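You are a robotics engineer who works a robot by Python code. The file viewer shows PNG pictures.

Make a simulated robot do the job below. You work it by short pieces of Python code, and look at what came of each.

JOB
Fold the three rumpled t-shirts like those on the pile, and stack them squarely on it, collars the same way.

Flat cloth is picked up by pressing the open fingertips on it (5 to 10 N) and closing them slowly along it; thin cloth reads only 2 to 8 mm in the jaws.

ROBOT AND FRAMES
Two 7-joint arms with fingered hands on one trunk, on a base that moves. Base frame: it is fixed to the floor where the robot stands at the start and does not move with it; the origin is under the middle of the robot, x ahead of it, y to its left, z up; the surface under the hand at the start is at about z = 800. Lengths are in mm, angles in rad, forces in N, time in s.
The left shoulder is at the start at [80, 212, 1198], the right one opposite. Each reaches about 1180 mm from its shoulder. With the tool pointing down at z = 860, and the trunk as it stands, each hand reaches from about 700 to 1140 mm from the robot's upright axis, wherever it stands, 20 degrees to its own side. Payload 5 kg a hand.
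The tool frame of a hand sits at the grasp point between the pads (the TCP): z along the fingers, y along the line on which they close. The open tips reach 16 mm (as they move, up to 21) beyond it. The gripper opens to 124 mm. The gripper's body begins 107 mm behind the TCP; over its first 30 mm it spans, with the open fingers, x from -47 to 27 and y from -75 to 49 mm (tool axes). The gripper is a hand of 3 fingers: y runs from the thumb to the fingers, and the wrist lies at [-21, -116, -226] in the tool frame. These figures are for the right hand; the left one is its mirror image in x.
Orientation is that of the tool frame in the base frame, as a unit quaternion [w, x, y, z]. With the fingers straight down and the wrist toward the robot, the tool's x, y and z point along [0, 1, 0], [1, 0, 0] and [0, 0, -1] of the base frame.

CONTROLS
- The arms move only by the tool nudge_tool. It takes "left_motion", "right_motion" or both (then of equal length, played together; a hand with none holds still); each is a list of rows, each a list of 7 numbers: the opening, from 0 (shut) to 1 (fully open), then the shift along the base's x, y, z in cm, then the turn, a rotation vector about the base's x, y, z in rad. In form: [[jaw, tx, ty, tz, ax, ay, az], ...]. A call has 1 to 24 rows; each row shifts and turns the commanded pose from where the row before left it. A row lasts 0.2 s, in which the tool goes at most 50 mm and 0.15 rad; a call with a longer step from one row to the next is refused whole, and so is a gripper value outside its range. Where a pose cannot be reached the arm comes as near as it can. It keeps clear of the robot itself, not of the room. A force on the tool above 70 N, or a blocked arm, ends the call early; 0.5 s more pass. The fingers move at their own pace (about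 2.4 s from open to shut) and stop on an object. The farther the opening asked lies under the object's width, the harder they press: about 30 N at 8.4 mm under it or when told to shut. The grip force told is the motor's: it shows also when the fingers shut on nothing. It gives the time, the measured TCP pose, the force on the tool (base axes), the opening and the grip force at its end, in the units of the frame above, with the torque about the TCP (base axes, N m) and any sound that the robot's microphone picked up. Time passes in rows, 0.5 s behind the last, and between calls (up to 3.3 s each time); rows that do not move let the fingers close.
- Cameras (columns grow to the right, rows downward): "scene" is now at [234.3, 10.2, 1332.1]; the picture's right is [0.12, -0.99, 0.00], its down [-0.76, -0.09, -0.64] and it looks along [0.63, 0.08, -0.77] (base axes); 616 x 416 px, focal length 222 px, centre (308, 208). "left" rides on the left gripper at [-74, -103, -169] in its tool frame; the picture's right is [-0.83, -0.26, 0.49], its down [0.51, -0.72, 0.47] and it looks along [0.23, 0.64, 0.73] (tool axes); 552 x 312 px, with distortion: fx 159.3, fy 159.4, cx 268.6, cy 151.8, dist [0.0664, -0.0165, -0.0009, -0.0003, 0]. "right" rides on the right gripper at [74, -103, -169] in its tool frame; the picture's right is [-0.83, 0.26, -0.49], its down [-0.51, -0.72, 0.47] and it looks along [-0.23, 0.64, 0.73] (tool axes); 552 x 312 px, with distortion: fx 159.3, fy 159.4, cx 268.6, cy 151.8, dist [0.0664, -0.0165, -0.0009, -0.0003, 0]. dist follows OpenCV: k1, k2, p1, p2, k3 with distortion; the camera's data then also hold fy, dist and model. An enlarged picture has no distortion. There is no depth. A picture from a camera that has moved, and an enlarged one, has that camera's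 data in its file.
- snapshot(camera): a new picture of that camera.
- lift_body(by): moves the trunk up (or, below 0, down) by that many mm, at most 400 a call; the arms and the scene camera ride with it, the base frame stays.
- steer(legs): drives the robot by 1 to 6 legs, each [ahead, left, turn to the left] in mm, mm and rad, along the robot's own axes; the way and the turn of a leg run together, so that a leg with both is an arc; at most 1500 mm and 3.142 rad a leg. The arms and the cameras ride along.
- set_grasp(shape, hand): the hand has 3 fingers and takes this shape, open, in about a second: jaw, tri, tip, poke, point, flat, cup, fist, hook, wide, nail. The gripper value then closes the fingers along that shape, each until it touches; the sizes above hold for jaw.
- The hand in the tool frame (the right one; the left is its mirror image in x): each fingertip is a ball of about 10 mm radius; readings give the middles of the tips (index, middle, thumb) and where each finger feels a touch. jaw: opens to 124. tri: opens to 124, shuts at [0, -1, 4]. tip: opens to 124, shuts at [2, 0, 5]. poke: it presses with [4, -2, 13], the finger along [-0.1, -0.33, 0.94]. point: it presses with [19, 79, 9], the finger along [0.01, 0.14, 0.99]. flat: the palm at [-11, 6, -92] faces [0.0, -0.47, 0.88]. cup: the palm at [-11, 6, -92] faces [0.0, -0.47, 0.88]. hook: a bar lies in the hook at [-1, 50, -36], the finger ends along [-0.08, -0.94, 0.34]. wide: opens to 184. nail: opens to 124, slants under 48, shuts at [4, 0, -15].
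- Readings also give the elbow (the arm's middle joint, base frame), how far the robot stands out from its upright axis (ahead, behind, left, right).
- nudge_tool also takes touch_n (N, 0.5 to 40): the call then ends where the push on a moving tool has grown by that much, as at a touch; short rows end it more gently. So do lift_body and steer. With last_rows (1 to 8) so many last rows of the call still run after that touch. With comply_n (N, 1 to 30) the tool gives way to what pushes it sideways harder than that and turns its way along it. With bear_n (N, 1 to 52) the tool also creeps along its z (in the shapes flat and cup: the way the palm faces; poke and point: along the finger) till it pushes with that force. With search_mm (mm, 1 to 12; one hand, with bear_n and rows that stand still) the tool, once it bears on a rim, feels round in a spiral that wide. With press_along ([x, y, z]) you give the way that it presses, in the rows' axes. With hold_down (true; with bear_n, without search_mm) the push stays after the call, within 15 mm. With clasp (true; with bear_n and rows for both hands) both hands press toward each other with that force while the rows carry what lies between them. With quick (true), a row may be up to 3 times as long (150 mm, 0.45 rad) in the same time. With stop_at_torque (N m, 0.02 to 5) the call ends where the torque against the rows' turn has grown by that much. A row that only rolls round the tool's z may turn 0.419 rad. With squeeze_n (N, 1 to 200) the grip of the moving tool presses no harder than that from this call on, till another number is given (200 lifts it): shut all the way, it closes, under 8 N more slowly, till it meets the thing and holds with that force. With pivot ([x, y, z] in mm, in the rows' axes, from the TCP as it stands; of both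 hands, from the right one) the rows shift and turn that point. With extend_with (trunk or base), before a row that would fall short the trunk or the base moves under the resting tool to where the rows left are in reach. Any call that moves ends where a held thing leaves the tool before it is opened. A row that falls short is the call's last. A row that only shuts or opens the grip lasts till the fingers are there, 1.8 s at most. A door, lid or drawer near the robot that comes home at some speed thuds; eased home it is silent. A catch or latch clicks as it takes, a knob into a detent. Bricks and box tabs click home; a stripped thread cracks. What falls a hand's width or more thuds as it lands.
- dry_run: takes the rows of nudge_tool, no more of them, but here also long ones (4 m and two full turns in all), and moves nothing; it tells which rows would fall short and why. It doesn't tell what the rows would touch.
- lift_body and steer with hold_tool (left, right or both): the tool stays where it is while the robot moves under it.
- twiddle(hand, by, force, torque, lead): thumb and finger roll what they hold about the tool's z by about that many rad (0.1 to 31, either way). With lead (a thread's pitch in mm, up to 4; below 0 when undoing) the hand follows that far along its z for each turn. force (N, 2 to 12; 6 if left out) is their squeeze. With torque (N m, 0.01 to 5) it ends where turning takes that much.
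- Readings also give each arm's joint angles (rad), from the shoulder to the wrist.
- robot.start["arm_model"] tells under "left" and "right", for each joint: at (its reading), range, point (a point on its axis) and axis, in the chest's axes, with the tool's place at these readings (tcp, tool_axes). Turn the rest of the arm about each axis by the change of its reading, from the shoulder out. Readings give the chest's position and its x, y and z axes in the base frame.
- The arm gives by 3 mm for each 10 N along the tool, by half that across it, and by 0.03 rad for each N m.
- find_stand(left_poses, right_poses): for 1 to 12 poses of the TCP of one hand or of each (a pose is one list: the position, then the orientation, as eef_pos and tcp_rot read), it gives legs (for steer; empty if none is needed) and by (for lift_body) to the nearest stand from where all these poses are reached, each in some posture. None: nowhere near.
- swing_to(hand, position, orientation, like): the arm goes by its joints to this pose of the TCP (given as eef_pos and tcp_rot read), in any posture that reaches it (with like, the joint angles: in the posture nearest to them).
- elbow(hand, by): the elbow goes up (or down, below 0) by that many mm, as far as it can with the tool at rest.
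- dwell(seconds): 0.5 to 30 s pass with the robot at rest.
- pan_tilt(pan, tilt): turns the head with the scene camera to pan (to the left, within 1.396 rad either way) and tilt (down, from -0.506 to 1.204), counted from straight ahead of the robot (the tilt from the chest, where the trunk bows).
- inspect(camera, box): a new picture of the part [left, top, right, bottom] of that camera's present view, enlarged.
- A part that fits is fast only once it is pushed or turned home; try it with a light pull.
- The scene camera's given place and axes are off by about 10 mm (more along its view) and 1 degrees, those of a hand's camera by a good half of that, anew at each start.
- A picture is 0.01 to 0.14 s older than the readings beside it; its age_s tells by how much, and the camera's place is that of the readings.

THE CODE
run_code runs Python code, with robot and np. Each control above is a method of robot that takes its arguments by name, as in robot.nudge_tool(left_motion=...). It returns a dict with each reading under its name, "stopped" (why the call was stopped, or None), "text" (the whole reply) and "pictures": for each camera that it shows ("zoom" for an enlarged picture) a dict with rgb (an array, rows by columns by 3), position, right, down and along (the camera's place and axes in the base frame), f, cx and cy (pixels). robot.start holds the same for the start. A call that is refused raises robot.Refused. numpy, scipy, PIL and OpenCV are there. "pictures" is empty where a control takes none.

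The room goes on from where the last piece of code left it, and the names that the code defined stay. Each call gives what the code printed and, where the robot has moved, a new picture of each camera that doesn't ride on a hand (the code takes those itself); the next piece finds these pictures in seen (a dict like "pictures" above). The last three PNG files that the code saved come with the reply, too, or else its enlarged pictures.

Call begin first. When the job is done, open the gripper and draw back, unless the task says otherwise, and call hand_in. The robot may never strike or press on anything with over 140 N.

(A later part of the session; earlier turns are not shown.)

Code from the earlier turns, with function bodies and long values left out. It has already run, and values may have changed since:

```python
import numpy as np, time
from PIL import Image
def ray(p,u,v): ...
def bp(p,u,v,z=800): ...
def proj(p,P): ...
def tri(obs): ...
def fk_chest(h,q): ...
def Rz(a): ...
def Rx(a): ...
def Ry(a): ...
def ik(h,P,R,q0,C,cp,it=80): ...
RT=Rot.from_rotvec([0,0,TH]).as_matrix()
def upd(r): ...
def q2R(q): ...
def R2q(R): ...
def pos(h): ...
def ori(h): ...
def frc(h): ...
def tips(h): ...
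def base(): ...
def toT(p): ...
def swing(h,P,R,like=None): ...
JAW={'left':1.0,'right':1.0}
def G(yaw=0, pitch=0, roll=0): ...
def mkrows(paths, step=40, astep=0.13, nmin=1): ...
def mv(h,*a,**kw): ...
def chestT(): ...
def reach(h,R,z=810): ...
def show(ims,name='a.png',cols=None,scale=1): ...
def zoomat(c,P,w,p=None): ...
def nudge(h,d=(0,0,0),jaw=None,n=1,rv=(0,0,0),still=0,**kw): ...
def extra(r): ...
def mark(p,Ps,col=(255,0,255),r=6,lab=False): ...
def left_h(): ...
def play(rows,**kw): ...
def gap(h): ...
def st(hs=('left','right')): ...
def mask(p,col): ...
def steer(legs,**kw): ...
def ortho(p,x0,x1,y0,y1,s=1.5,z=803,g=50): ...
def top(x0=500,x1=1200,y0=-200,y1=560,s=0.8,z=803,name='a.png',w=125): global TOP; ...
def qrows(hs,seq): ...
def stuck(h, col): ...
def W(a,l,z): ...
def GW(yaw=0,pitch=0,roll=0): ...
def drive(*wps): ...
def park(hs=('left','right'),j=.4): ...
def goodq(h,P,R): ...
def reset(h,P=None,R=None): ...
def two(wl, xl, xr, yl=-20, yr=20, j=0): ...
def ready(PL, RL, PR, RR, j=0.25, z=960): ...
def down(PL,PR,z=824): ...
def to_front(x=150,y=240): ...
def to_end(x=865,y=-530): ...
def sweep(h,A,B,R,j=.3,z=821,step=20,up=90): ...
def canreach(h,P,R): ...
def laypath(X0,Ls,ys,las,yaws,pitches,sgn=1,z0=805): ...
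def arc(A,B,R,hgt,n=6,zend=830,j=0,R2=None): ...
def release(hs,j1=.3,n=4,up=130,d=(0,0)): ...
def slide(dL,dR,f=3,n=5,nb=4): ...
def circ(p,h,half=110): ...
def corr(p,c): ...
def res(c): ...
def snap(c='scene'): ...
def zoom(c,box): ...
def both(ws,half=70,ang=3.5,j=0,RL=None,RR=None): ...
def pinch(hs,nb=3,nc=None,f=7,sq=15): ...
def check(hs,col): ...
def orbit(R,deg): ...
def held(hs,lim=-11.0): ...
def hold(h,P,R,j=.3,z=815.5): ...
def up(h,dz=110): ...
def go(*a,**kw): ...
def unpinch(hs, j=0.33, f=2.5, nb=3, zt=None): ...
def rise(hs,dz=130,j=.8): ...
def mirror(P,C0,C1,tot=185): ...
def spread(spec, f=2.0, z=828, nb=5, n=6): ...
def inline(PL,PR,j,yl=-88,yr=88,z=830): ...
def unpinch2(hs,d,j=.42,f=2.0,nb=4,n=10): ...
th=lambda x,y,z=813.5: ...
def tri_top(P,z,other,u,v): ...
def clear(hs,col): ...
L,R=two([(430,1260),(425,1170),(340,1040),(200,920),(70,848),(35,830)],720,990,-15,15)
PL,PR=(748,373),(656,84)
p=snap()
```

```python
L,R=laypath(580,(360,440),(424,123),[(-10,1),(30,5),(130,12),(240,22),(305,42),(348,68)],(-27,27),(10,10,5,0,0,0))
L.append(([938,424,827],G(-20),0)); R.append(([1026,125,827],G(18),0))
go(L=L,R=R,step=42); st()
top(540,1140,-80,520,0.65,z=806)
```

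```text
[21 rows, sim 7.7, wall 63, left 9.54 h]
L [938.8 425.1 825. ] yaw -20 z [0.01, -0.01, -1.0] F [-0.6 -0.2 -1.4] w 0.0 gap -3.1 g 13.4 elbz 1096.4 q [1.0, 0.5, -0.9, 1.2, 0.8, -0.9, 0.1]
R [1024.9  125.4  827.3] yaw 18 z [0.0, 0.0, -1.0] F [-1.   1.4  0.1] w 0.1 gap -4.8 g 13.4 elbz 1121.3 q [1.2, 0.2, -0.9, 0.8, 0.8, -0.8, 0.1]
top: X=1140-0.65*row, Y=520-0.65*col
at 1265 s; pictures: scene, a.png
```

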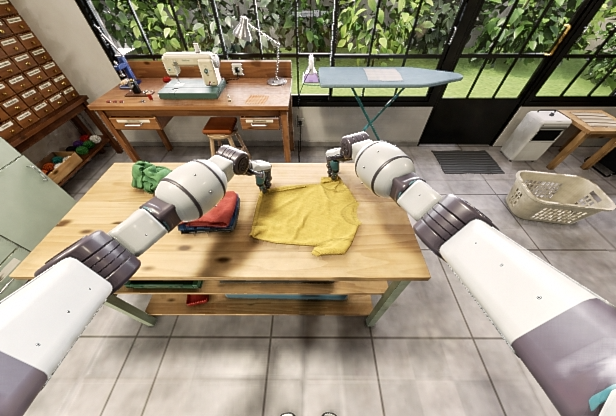

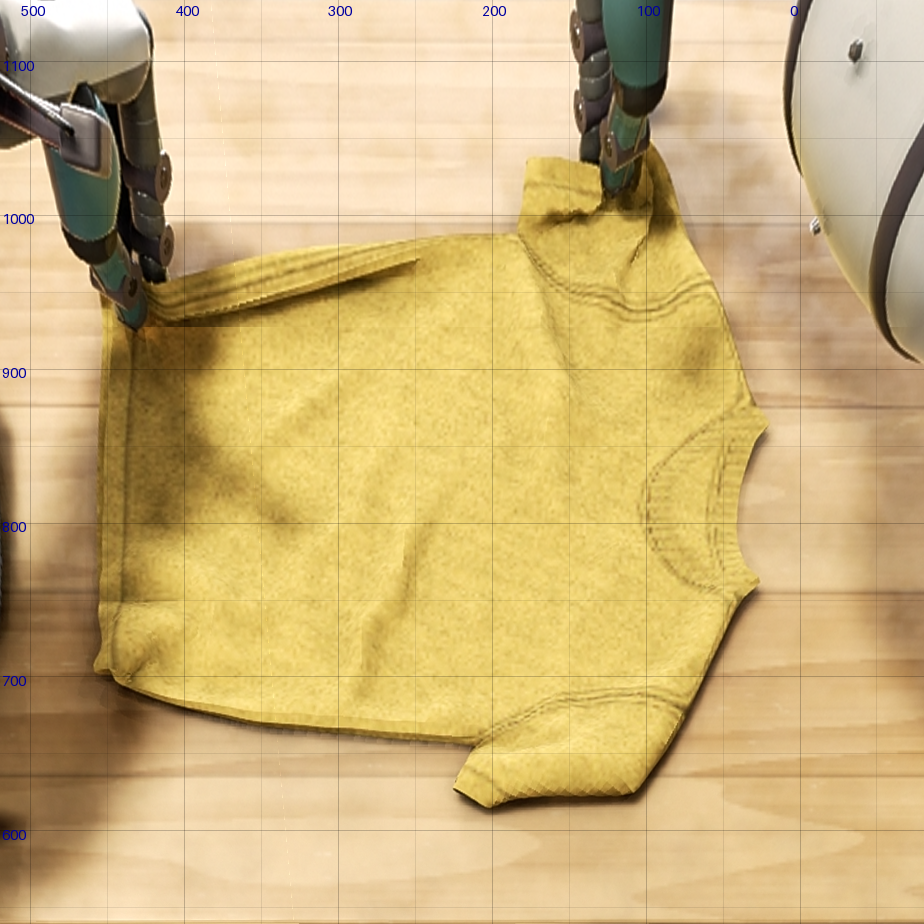

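```python
go(L=arc(pos('left'),(878,428),G(-20),32),R=arc(pos('right'),(785,126),G(18),88),step=40); st()
top(580,1000,-40,520,0.6,z=810)
```

```text
[12 rows, sim 2.9, wall 28, left 9.53 h]
L [878.7 427.4 831.4] yaw -20 z [-0.0, 0.01, -1.0] F [-0.4 -0.3  0.4] w 0.0 gap -3.1 g 13.0 elbz 1085.9 q [1.0, 0.6, -0.9, 1.4, 0.8, -0.9, 0.3]
R [784.6 126.1 830.1] yaw 18 z [-0.0, 0.0, -1.0] F [-0.2  0.7  0.4] w 0.1 gap -4.8 g 13.3 elbz 1057.6 q [0.8, 0.6, -1.0, 1.7, 0.5, -1.1, 0.6]
top: X=1000-0.60*row, Y=520-0.60*col
at 1268 s; pictures: scene, a.png
```

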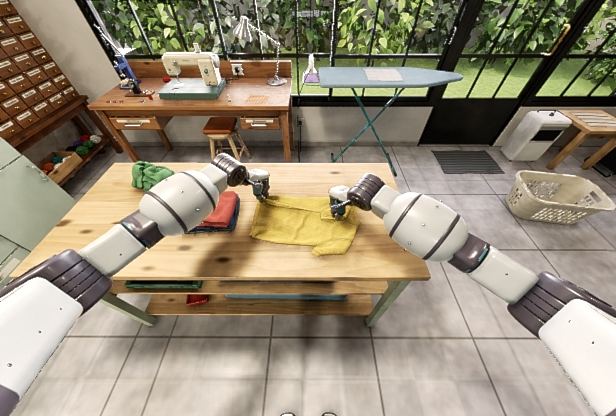

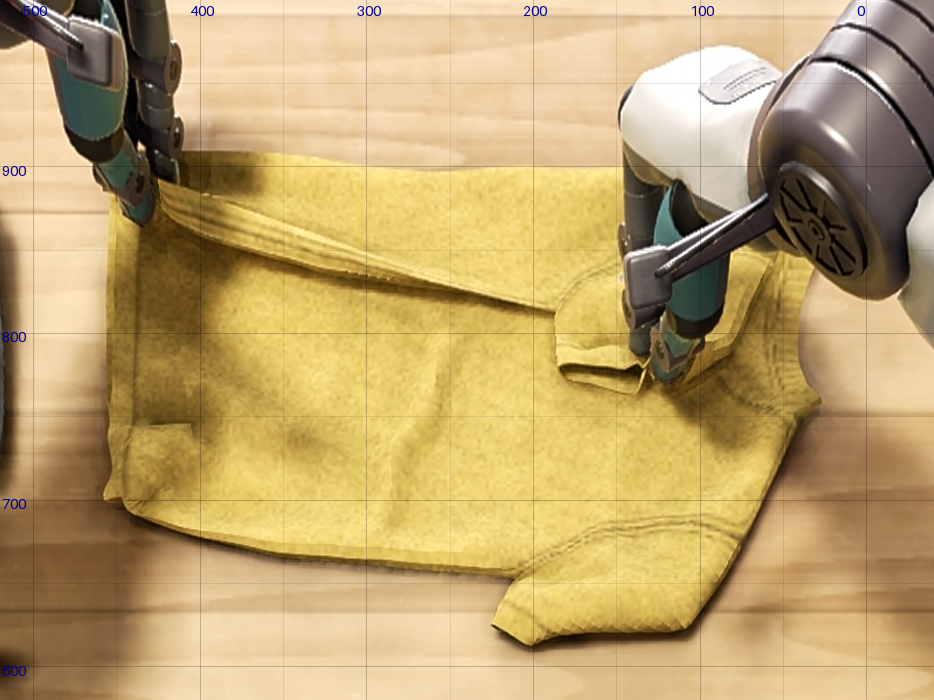

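```python
go(L=([862,428,828],None,0),R=([786,126,827],None,0),step=10)
release(['left','right'],j1=.28)
go(L=([760,620,1080],G(-25),.8),R=([720,-150,1080],G(25),.8),step=48)
if check(['left','right'],'yellow'): top(580,960,-20,520,0.55,z=808)
```

```text
[2 rows, sim 0.8, wall 8, left 9.52 h]
   [10 rows, sim 4.7, wall 24, left 9.51 h]
   [7 rows, sim 1.9, wall 3, left 9.51 h]
top: X=960-0.55*row, Y=520-0.55*col
at 1275 s; pictures: scene, a.png
```

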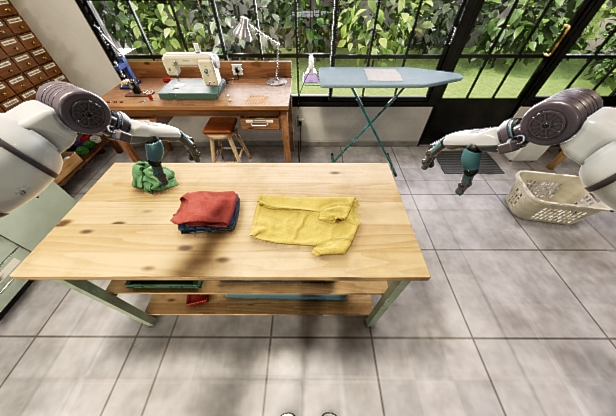

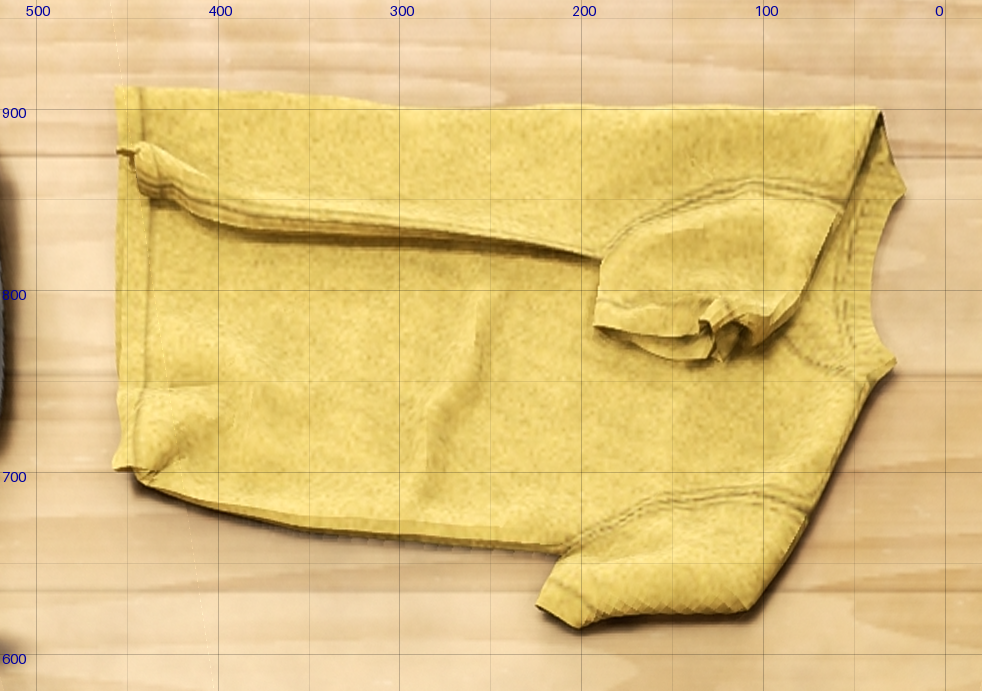

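```python
def pinchd(drift,nb=3,f=8,sq=13):
    hs=list(drift); nc=int(max(JAW[h] for h in hs)*124/4.6)+3; nd=max(nc-3,1); rows={}
    for h in hs:
        v=[float(a) for a in RT@np.array([drift[h][0],drift[h][1],0.])/10/nd]
        rows[h]=[[JAW[h],0,0,0,0,0,0]]*nb+[[0.0]+v+[0,0,0]]*nd+[[0.0,0,0,0,0,0,0]]*(nc-nd)
    r=play(rows,bear_n=f,squeeze_n=sq); st(hs); return r
PL,PR=(702,412),(646,150)
ready(PL,G(-20,2),PR,G(20,2),j=.26); down(PL,PR,z=826); pinchd({'left':(14,-5),'right':(14,5)})
if held(['left','right']):
    go(L=arc(pos('left'),(764,412),G(-20),30,zend=829),R=arc(pos('right'),(786,150),G(20),55,zend=836),step=40); st()
top(620,960,-20,520,0.6,z=810)
```

```text
[7 rows, sim 2.5, wall 3, left 9.50 h]
   [4 rows, sim 1.9, wall 2, left 9.50 h]
   [2 rows, sim 0.9, wall 4, left 9.50 h]
   [13 rows, sim 2.9, wall 32, left 9.49 h]
   > left_touch: [-, -, [-4.3, -18.7, 17.3]]
   > right_touch: [-, -, [3.0, -20.4, 17.4]]
L [713.2 405.9 817.3] yaw -20 z [0.03, -0.01, -1.0] F [-0.8 -0.6  6.4] w 0.0 gap -5.2 g 12.6 elbz 1069.0 q [0.7, 0.8, -0.9, 1.9, 0.5, -1.0, 0.6]
R [662.3 157.  817.8] yaw 20 z [0.03, 0.01, -1.0] F [-2.6  0.   6. ] w 0.0 gap -2.9 g 12.9 elbz 1041.4 q [0.7, 0.7, -1.0, 2.0, 0.4, -1.1, 0.8]
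   [6 rows, sim 2.4, wall 46, left 9.48 h]
L [763.9 412.9 825.8] yaw -20 z [0.01, -0.0, -1.0] F [ 0.4 -1.2  0.8] w 0.0 gap -5.2 g 12.6 elbz 1073.1 q [0.8, 0.8, -0.9, 1.7, 0.6, -1.0, 0.5]
R [786.2 148.8 832.1] yaw 20 z [0.0, -0.0, -1.0] F [0.6 0.7 1.4] w 0.0 gap -3.0 g 12.9 elbz 1056.1 q [0.9, 0.6, -1.0, 1.7, 0.5, -1.1, 0.6]
top: X=960-0.60*row, Y=520-0.60*col
at 1286 s; pictures: scene, a.png
```

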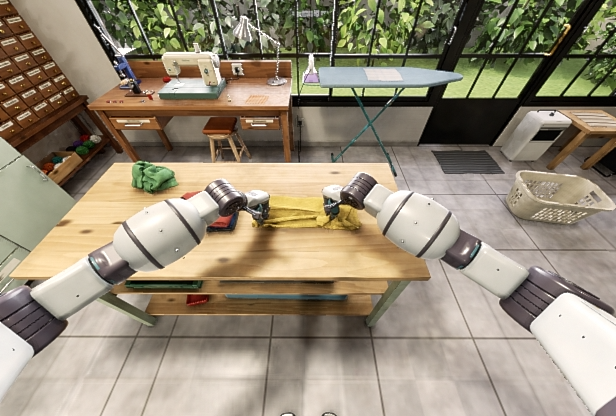

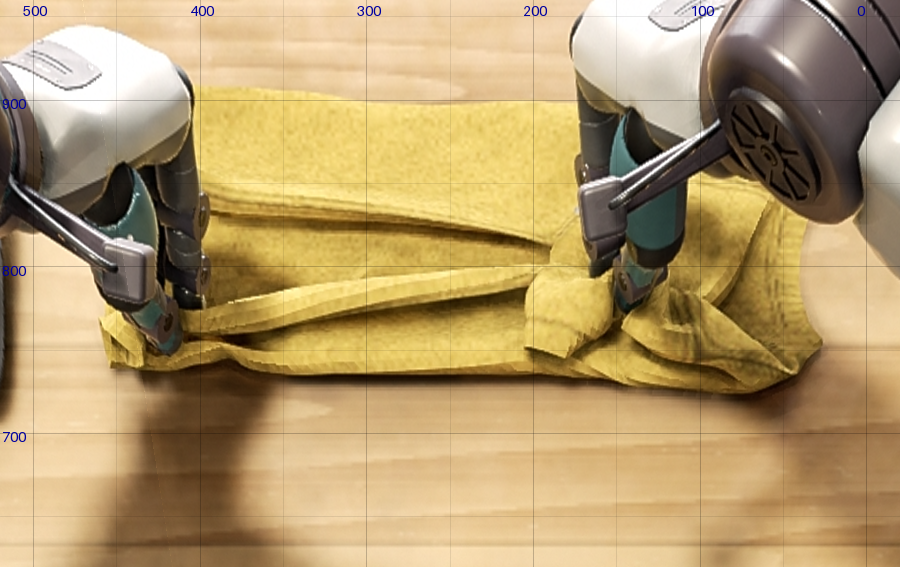

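```python
release(['left','right'],j1=.28)
go(L=([760,620,1080],G(-25),.8),R=([720,-150,1080],G(25),.8),step=48)
if check(['left','right'],'yellow'):
    drive((160,240,0)); top(660,960,-20,520,0.5,z=812)
    show([zoomat('right',[790,130,815],170),zoomat('left',[790,380,815],170)],'b.png',scale=1.3)
```

```text
[10 rows, sim 4.9, wall 33, left 9.46 h]
   [7 rows, sim 2.6, wall 4, left 9.46 h]
   [steer sim 2.0 wall 2] [156.8 237.6  -0.1]
top: X=960-0.50*row, Y=520-0.50*col
at 1295 s; pictures: scene, a.png, b.png
```

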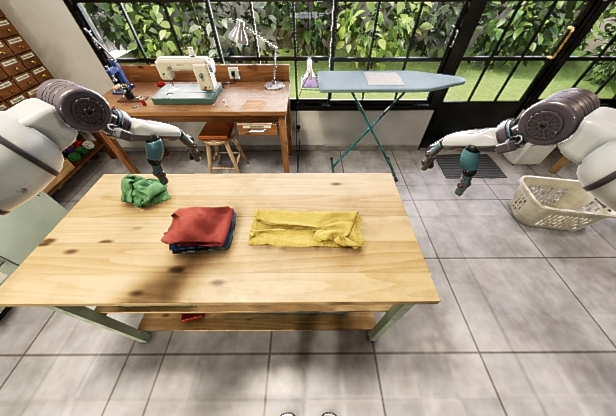

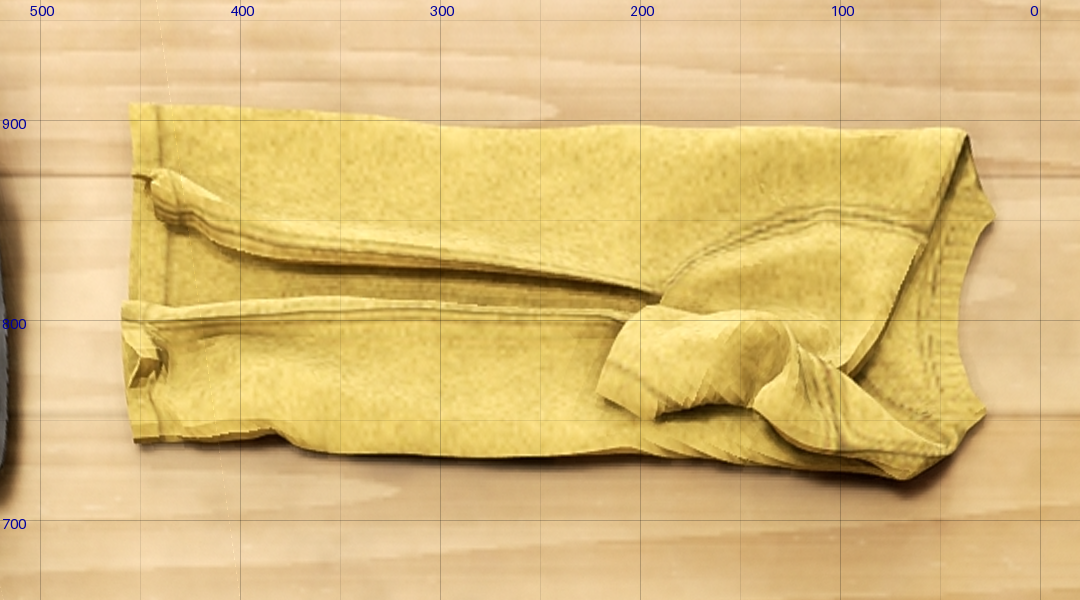

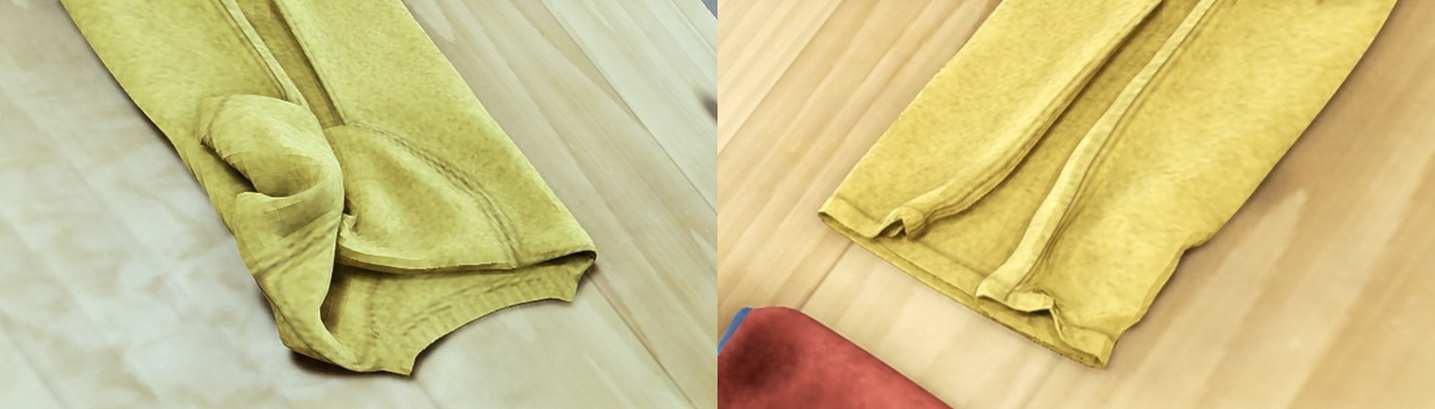

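```python
ready((760,345),G(-45),(730,150),G(70),j=.4)
hold('left',(762,335),G(-45),j=.1,z=818.5)
sweep('right',(722,150),(850,158),G(75),j=.42,z=836,step=20)
up('left')
go(L=([760,620,1080],G(-25),.8),R=([720,-150,1080],G(25),.8),step=48)
top(660,960,-20,520,0.5,z=812)
```

```text
[7 rows, sim 2.5, wall 3, left 9.45 h]
   [5 rows, sim 2.1, wall 3, left 9.44 h]
   [2 rows, sim 0.8, wall 3, left 9.44 h]
   [2 rows, sim 0.6, wall 10, left 9.44 h]
hold left [761.9 333.1 819.2] [0.5 0.4 1.3]
   [5 rows, sim 1.5, wall 14, left 9.44 h]
   [2 rows, sim 0.9, wall 8, left 9.43 h]
   [8 rows, sim 2.1, wall 18, left 9.43 h]
   [2 rows, sim 0.8, wall 7, left 9.43 h]
   [3 rows, sim 0.9, wall 4, left 9.43 h]
   > stopped in row 3 (left hand): the held thing left the tool; the commanded pose is now the measured one
!! off left [  0.3  -0.  -63.9]
   [2 rows, sim 0.8, wall 1, left 9.43 h]
   [8 rows, sim 2.3, wall 2, left 9.43 h]
top: X=960-0.50*row, Y=520-0.50*col
at 1310 s; pictures: scene, a.png
```

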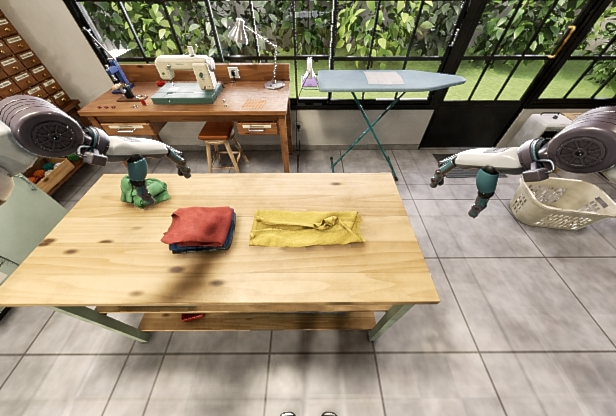

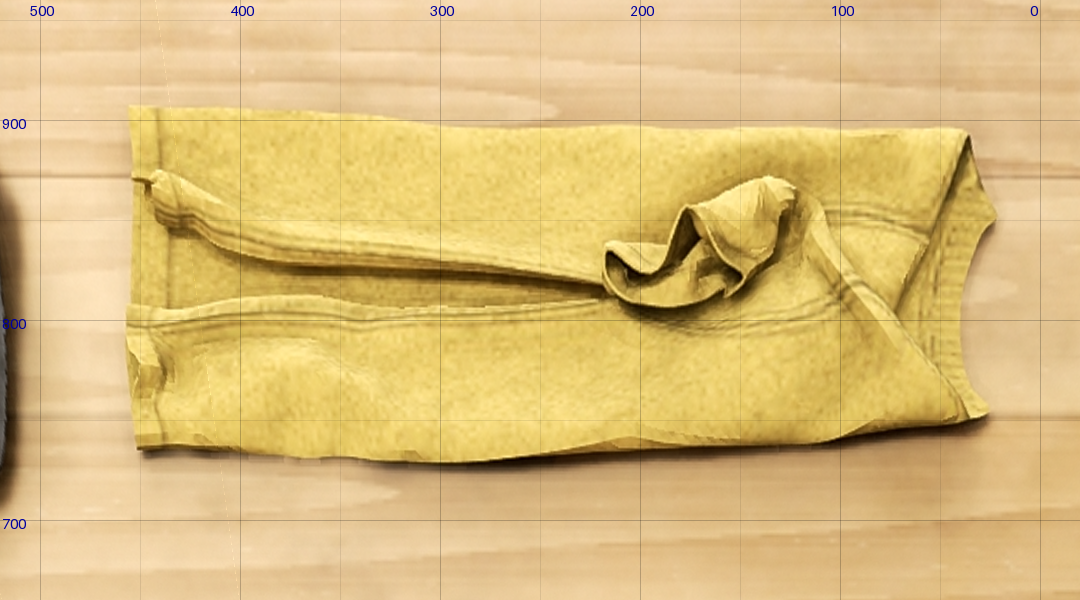

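```python
print(left_h()); print(base()); st()
import inspect as _i
top(600,1100,-100,600,2,815)
```

```text
9.41064650522338
[157.1 237.6  -0.1]
L [ 761.   623.2 1083.4] yaw -25 z [-0.0, 0.0, -1.0] F [ 0.8 -0.4  0.2] w 97.1 gap 98.2 g 0.1 elbz 1278.4 q [0.8, 1.3, -0.7, 2.0, 1.3, -1.0, 0.2]
R [ 719.9 -148.8 1080. ] yaw 25 z [0.0, 0.0, -1.0] F [-0.1  0.2  0.6] w 102.6 gap 100.5 g 0.0 elbz 1311.4 q [0.8, 1.4, -0.7, 2.1, 1.3, -0.9, 0.2]
top: X=1100-2.00*row, Y=600-2.00*col
at 1310 s; pictures: a.png
```

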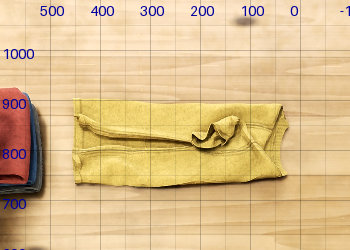

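```python
top(690,950,-20,500,0.5,812)
p=zoomat('scene',[830,150,815],70); Image.fromarray(p['rgb']).resize((924,624)).save('b.png')
```

```text
top: X=950-0.50*row, Y=500-0.50*col
at 1310 s; pictures: a.png, b.png
```

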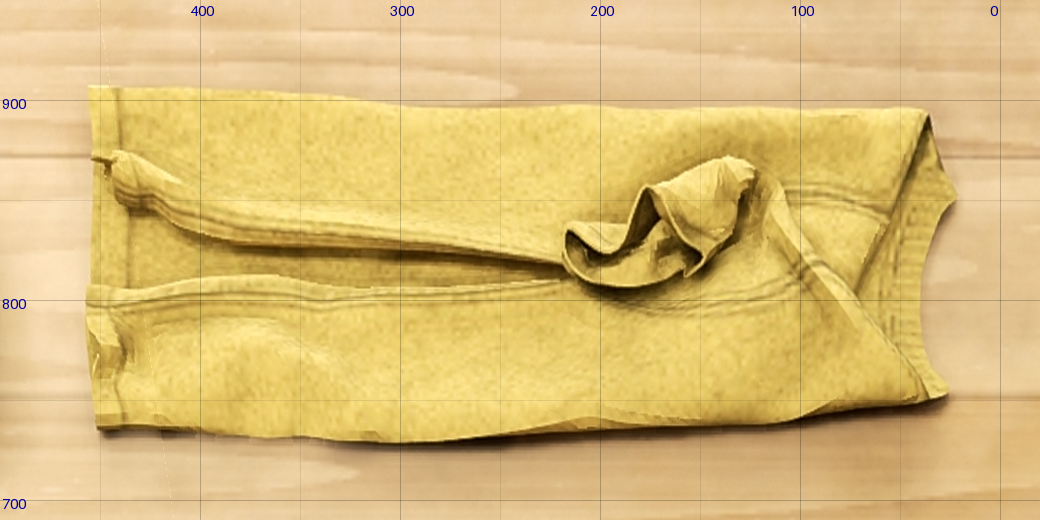

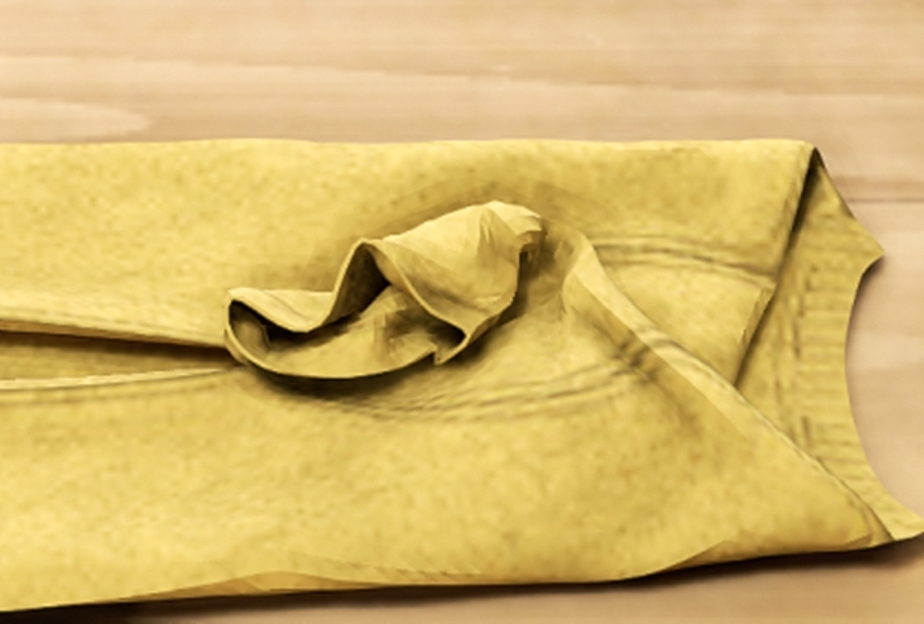

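```python
ps=zoomat('scene',[830,150,815],70)
mv('right',([800,-10,960],G(80),.5),step=48)
pr=zoomat('right',[820,160,830],150)
Image.fromarray(pr['rgb']).resize((1104,624)).save('a.png'); print(pr['rgb'].shape, ps['rgb'].shape)
```

```text
   [8 rows, sim 2.6, wall 3, left 9.40 h]
(315, 552, 3) (416, 616, 3)
at 1313 s; pictures: scene, a.png
```

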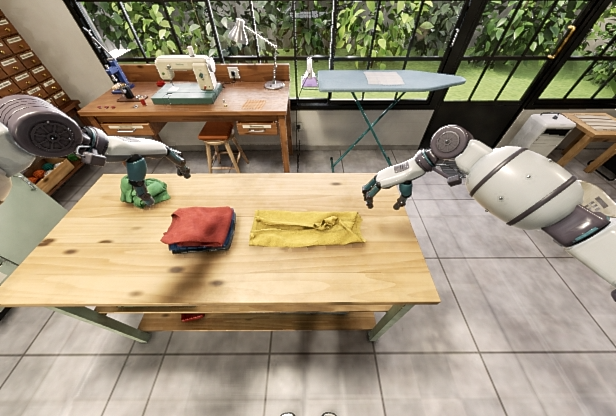

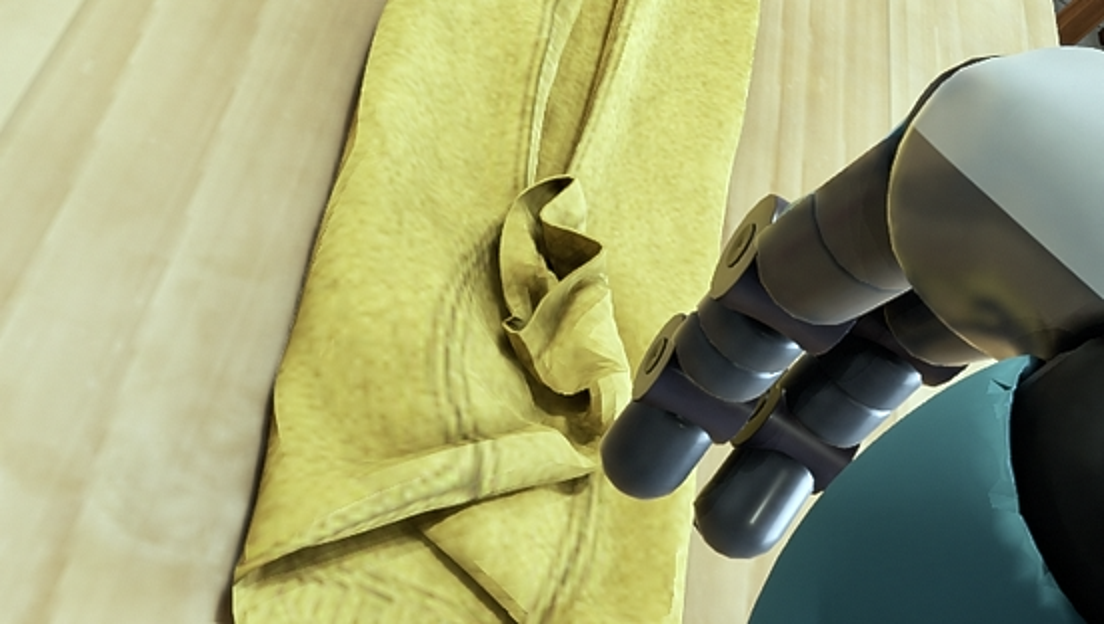

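```python
k1=616/924; k2=552/1104; k2y=315/624
for a,b in [((230,293),(572,177)),((362,243),(600,247)),((440,363),(505,325)),((540,222),(590,392)),((575,240),(590,465))]:
    print(tri([(ps,a[0]*k1,a[1]*k1),(pr,b[0]*k2,b[1]*k2y)]))
print(ps['position'],pr['position'])
```

```text
(array([817.1, 217.8, 838.8]), [0.6, 0.6])
(array([827.7, 180.4, 849. ]), [0.1, 0.1])
(array([810.1, 157.5, 816.3]), [0.9, 0.9])
(array([838.2, 127.5, 841.4]), [2.2, 2.2])
(array([850.4, 114.5, 819.6]), [0.7, 0.7])
[ 312.1  234.6 1505.6] [ 709.6  -99.  1128.5]
at 1313 s; pictures: none, as the robot has not moved
```

```python
R_=G(15)
mv('right',([822,165,960],R_,.45),step=48)
mv('right',([822,165,880],R_,.45),([822,165,836],R_,.45),step=30); st(['right'])
play({'right':[[0,0,0,0,0,0,0]]*8},squeeze_n=9); st(['right'])
mv('right',([830,168,852],R_,0),([848,174,852],R_,0),step=15); st(['right'])
show([zoomat('scene',[830,150,815],80),zoomat('right',pos('right'),220)])
```

```text
[9 rows, sim 2.3, wall 2, left 9.39 h]
   [5 rows, sim 2.0, wall 8, left 9.39 h]
R [823.2 165.2 836.3] yaw 15 z [-0.0, 0.0, -1.0] F [ 0.4  0.1 -0.7] w 55.7 gap 55.4 g 0.0 elbz 1033.0 q [0.8, 0.6, -0.9, 1.8, 0.4, -1.2, 0.7]
   [8 rows, sim 2.5, wall 20, left 9.38 h]
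R [823.1 165.3 836.2] yaw 15 z [-0.0, 0.0, -1.0] F [ 0.3 -0.7 -0.2] w 0.0 gap -3.0 g 5.6 elbz 1033.0 q [0.8, 0.6, -0.9, 1.8, 0.4, -1.2, 0.7]
   [4 rows, sim 1.3, wall 13, left 9.38 h]
R [847.3 174.8 851.4] yaw 15 z [-0.0, 0.0, -1.0] F [-0.5 -0.2  0.4] w 0.0 gap -6.5 g 9.2 elbz 1040.8 q [0.8, 0.6, -0.9, 1.8, 0.4, -1.2, 0.7]
at 1321 s; pictures: scene, a.png
```

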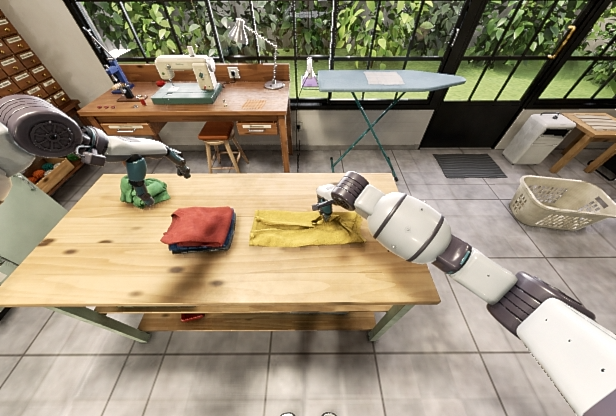

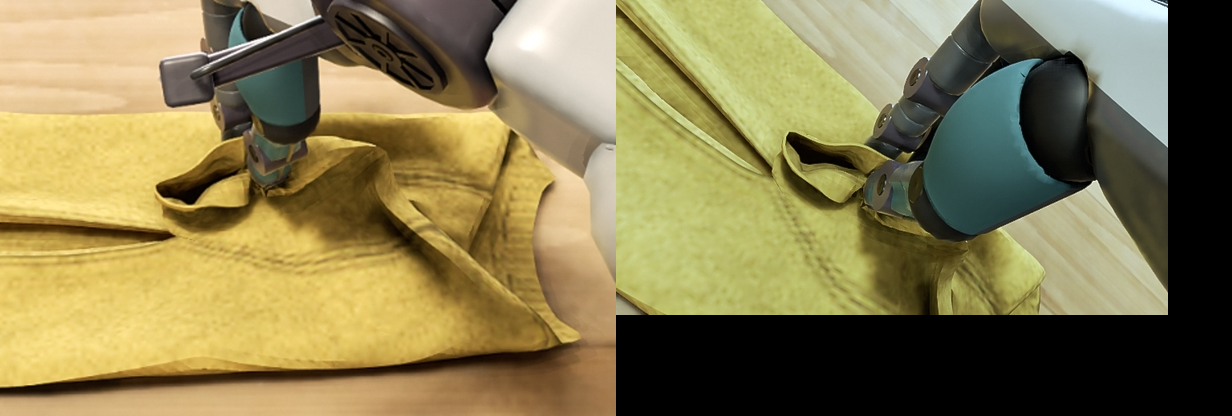

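```python
mv('right',([862,180,845],G(15,12),0),([872,184,831],G(15,12),0),step=12); st(['right'])
show([zoomat('scene',[830,150,815],80),zoomat('right',pos('right'),220)],'b.png')
mv('right',(None,None,.3),(None,None,.3),(None,None,.3),([880,186,836],None,.3),([888,188,860],None,.3),([888,188,900],None,.6),([860,100,1000],G(20),.6),([760,-100,1080],G(25),.8),step=40)
top(690,950,-20,500,0.5,812)
```

```text
[4 rows, sim 1.3, wall 11, left 9.37 h]
R [871.2 184.1 830.5] yaw 15 z [0.2, 0.05, -0.98] F [-0.9 -0.4  0.4] w 0.0 gap -6.5 g 8.9 elbz 1015.8 q [0.7, 0.6, -0.9, 1.7, 0.2, -1.0, 0.8]
   [16 rows, sim 5.3, wall 23, left 9.36 h]
top: X=950-0.50*row, Y=500-0.50*col
at 1328 s; pictures: scene, b.png, a.png
```

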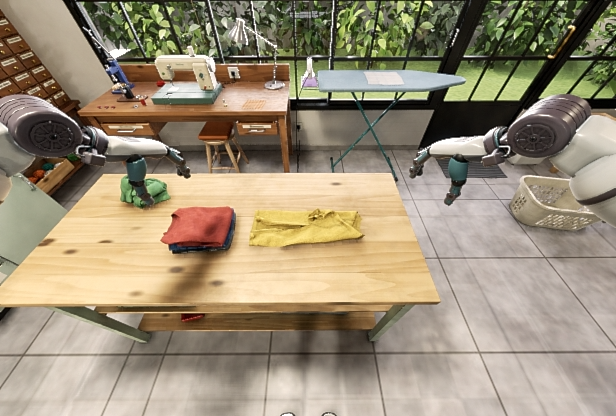

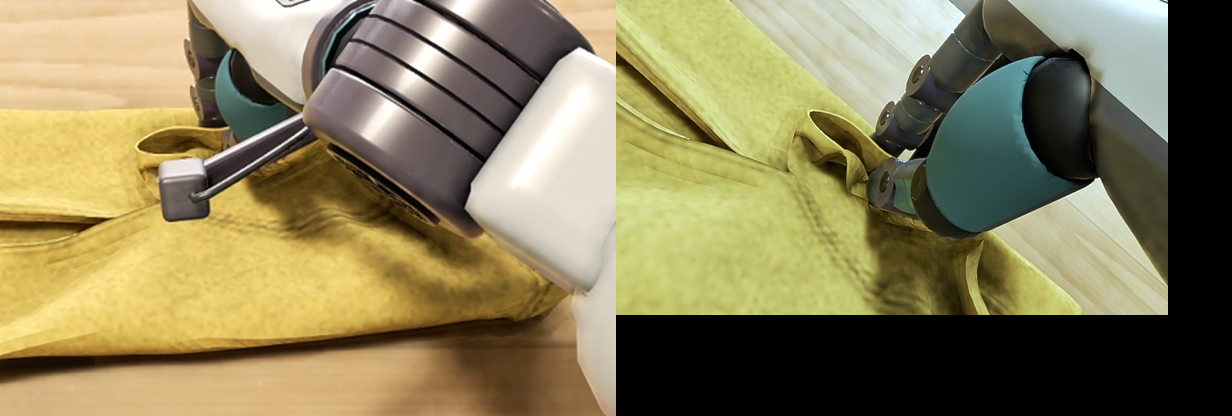

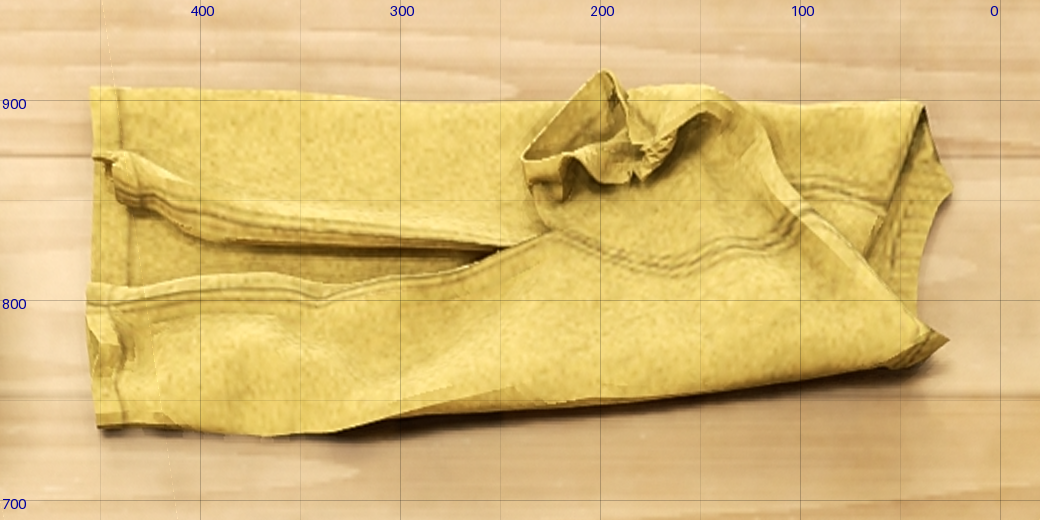

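```python
def spread2(spec,f=2.2,z=828,nb=5,n=8,pitch=0,lift=True):
    # spec: hand -> (thumb0,thumb1,finger0,finger1)
    K=lambda h:'L' if h=='left' else 'R'
    def pose(s,t):
        T_=np.array(s[0],float)*(1-t)+np.array(s[1],float)*t; F_=np.array(s[2],float)*(1-t)+np.array(s[3],float)*t; d=F_-T_
        return (T_+F_)/2,np.degrees(np.arctan2(d[1],d[0])),float(np.clip((np.linalg.norm(d)-20)/124,0.02,1))
    P0={h:pose(s,0) for h,s in spec.items()}
    go(step=48,**{K(h):[([*p[0],1000],G(p[1],pitch),p[2]),([*p[0],z+50],G(p[1],pitch),p[2])] for h,p in P0.items()})
    go(step=28,**{K(h):[([*p[0],z],None,None)] for h,p in P0.items()})
    rows={}
    for h,s in spec.items():
        r=[[P0[h][2],0,0,0,0,0,0]]*nb
        for k in range(n):
            a=pose(s,k/n); b=pose(s,(k+1)/n)
            r=r+[[b[2]]+[float(v) for v in RT@np.r_[b[0]-a[0],0]/10]+[0,0,float(np.radians(b[1]-a[1]))]]
        rows[h]=r+[[r[-1][0],0,0,0,0,0,0]]
    play(rows,bear_n=f); st(list(spec))
    if lift: go(step=30,**{K(h):[(pos(h)+[0,0,90],None,None)] for h in spec})
print(RT)
spread2({'right':((815,92),(757,88),(882,78),(882,78))},f=2.2,z=830)
mv('right',([760,-100,1080],G(25),.8),step=48)
top(690,950,-20,500,0.5,812)
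```

```text
[[ 1.   0.3  0. ]
 [-0.3  1.  -0. ]
 [-0.   0.   1. ]]
   [8 rows, sim 2.0, wall 2, left 9.35 h]
   [2 rows, sim 1.5, wall 7, left 9.35 h]
   [14 rows, sim 3.3, wall 24, left 9.34 h]
R [818.   82.2 819.8] yaw -5 z [0.0, 0.0, -1.0] F [-0.4 -0.5  0.3] w 107.5 gap 110.8 g 4.0 elbz 1048.8 q [0.8, 0.7, -1.0, 1.8, 0.3, -1.3, 1.1]
   [3 rows, sim 1.0, wall 6, left 9.34 h]
   > stopped in row 3 (right hand): the held thing left the tool; the commanded pose is now the measured one
!! off right [  2.4   0.7 -58.5]
   [2 rows, sim 0.8, wall 2, left 9.34 h]
   [6 rows, sim 1.6, wall 1, left 9.34 h]
top: X=950-0.50*row, Y=500-0.50*col
at 1338 s; pictures: scene, a.png
```

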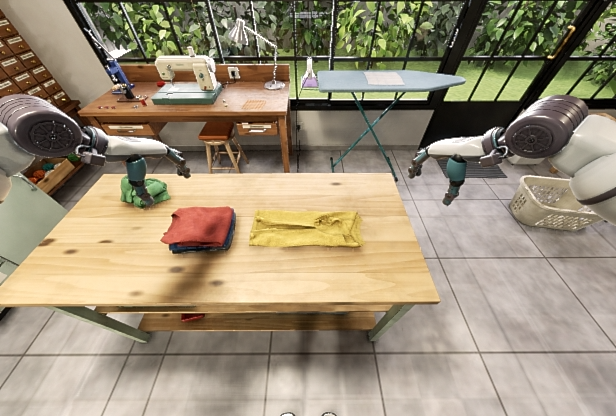

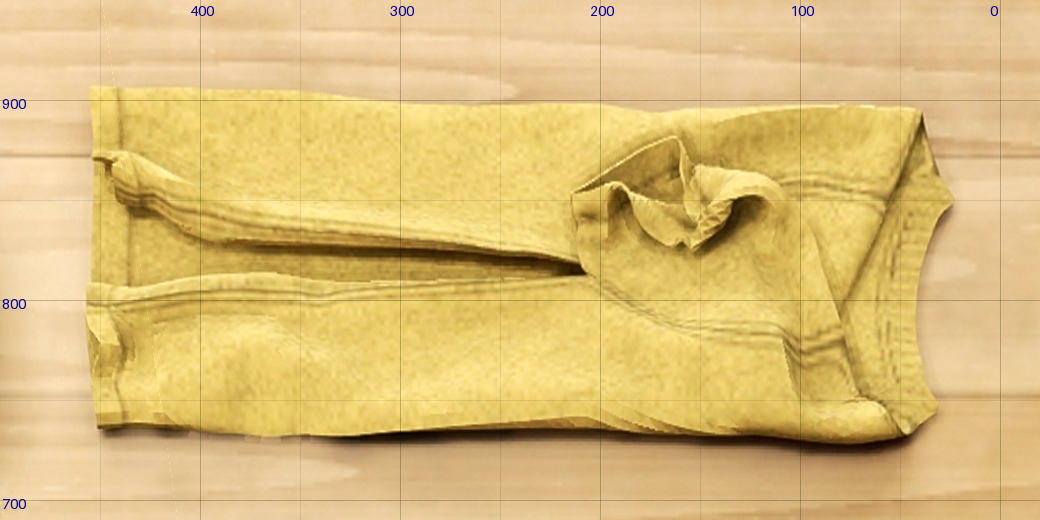

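```python
spread2({'right':((748,160),(744,160),(798,162),(880,168))},f=2.5,z=830,pitch=3,n=9)
mv('right',([760,-100,1080],G(25),.8),step=48)
top(690,950,-20,500,0.5,812)
```

```text
[9 rows, sim 2.3, wall 2, left 9.33 h]
   [2 rows, sim 0.8, wall 3, left 9.33 h]
   [15 rows, sim 3.5, wall 38, left 9.32 h]
R [815.2 166.3 821.4] yaw 3 z [0.05, 0.01, -1.0] F [ 0.4 -1.5  2.1] w 106.3 gap 110.9 g 0.1 elbz 1039.5 q [0.8, 0.6, -1.0, 1.8, 0.2, -1.2, 1.0]
   [3 rows, sim 1.1, wall 8, left 9.32 h]
   [7 rows, sim 2.3, wall 3, left 9.32 h]
top: X=950-0.50*row, Y=500-0.50*col
at 1348 s; pictures: scene, a.png
```

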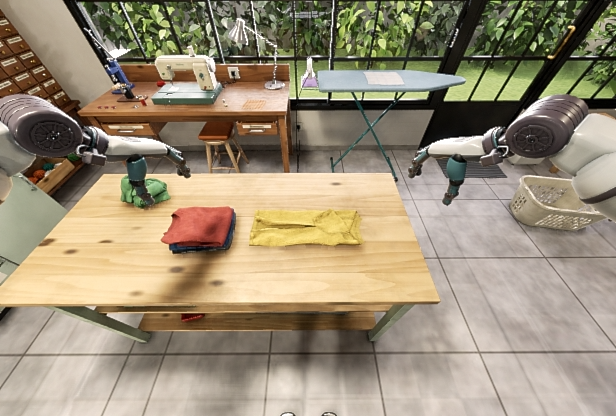

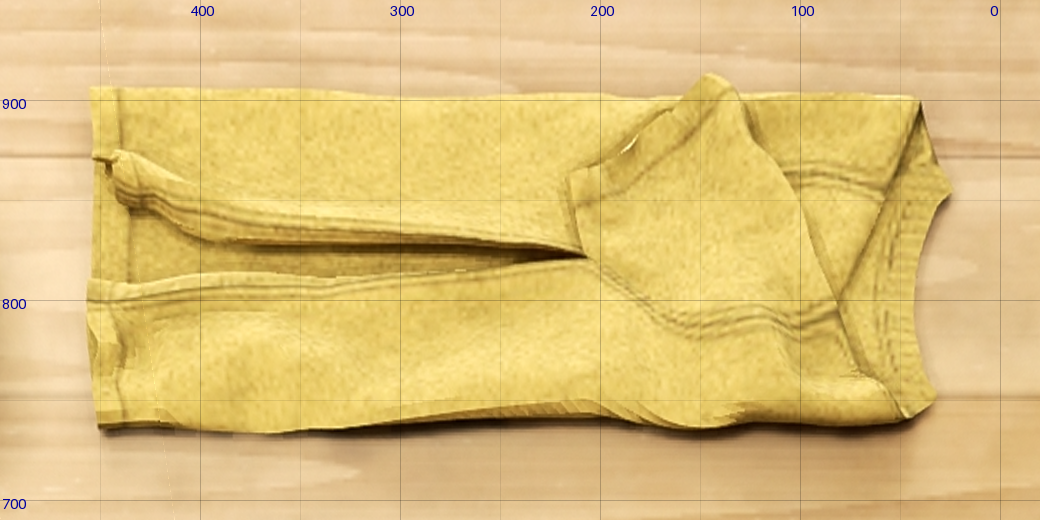

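```python
drive((190,530,0)); print(base())
top(660,960,380,800,0.4,865,name='b.png')
top(690,950,250,560,0.5,808)
```

```text
[steer sim 3.3 wall 3] [194.7 534.9   0.3]
[194.7 534.9   0.3]
top: X=960-0.40*row, Y=800-0.40*col
top: X=950-0.50*row, Y=560-0.50*col
at 1351 s; pictures: scene, b.png, a.png
```

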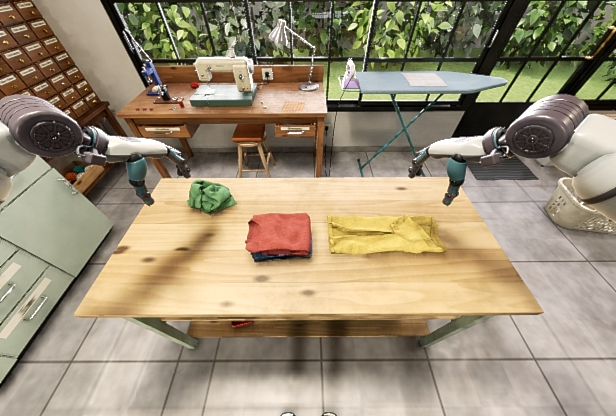

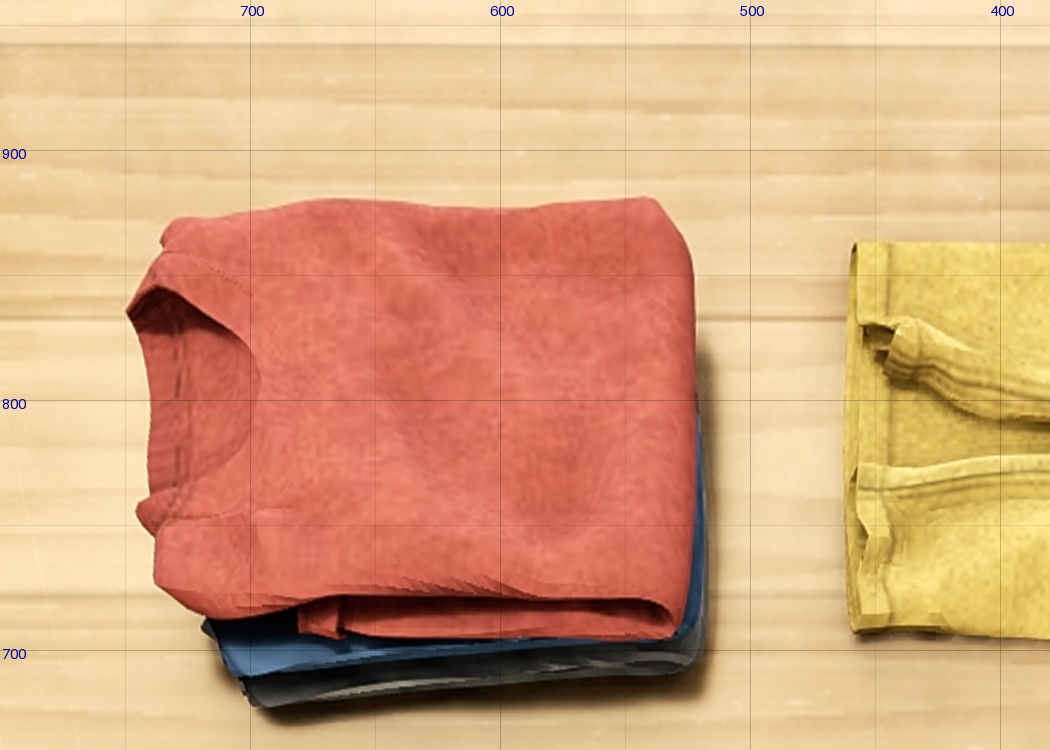

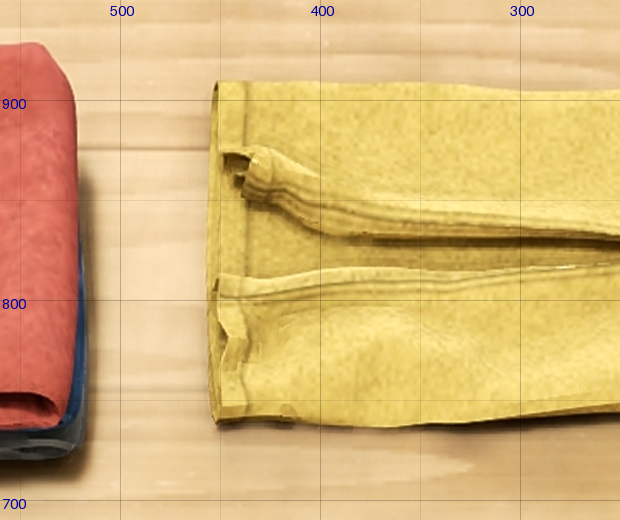

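```python
inline((886,414),(761,414),.37)
st()
pinch(['left','right'],nb=4,f=9,sq=16)
go(L=(pos('left')+[0,8,45],None,0),R=(pos('right')+[0,8,45],None,0),step=15); st(); print(held(['left','right']))
show([zoomat('scene',[823,420,830],110),zoomat('left',pos('left'),260),zoomat('right',pos('right'),260)],cols=2)
```

```text
[9 rows, sim 2.3, wall 2, left 9.30 h]
   [1 rows, sim 0.7, wall 1, left 9.30 h]
   [5 rows, sim 2.0, wall 2, left 9.30 h]
   [2 rows, sim 1.6, wall 7, left 9.30 h]
L [885.4 414.7 832.3] yaw -88 z [-0.0, 0.0, -1.0] F [-0.   0.9  0.9] w 43.9 gap 47.1 g 0.0 elbz 1077.8 q [1.1, 0.3, -1.1, 1.3, 1.3, -1.1, -0.8]
R [762.1 413.1 831.1] yaw 88 z [0.0, 0.0, -1.0] F [ 0.6 -0.2 -0.5] w 46.8 gap 46.0 g 0.0 elbz 1091.3 q [0.8, 0.8, -1.0, 1.7, 1.4, -1.1, -0.9]
   [16 rows, sim 3.9, wall 41, left 9.29 h]
L [884.7 413.7 818.9] yaw -88 z [-0.0, -0.0, -1.0] F [-0.2 -0.7  8.2] w 1.4 gap -2.1 g 16.2 elbz 1068.7 q [1.0, 0.2, -1.1, 1.2, 1.3, -1.1, -0.8]
R [760.2 415.8 820. ] yaw 88 z [0.0, 0.0, -1.0] F [-1.5 -0.4  8.4] w 0.0 gap 1.0 g 16.0 elbz 1086.8 q [0.8, 0.8, -1.0, 1.7, 1.4, -1.1, -0.9]
   [4 rows, sim 2.0, wall 27, left 9.28 h]
L [884.6 422.1 858.2] yaw -88 z [0.0, 0.0, -1.0] F [-0.  -0.2 -0.3] w 1.4 gap -4.2 g 16.2 elbz 1084.1 q [1.1, 0.3, -1.1, 1.3, 1.3, -1.1, -0.8]
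R [760.5 423.  859.5] yaw 88 z [0.0, 0.0, -1.0] F [-0.5  0.6 -0.1] w 0.0 gap 1.0 g 16.4 elbz 1097.5 q [0.9, 0.8, -1.0, 1.8, 1.4, -1.1, -0.8]
True
at 1364 s; pictures: scene, a.png
```

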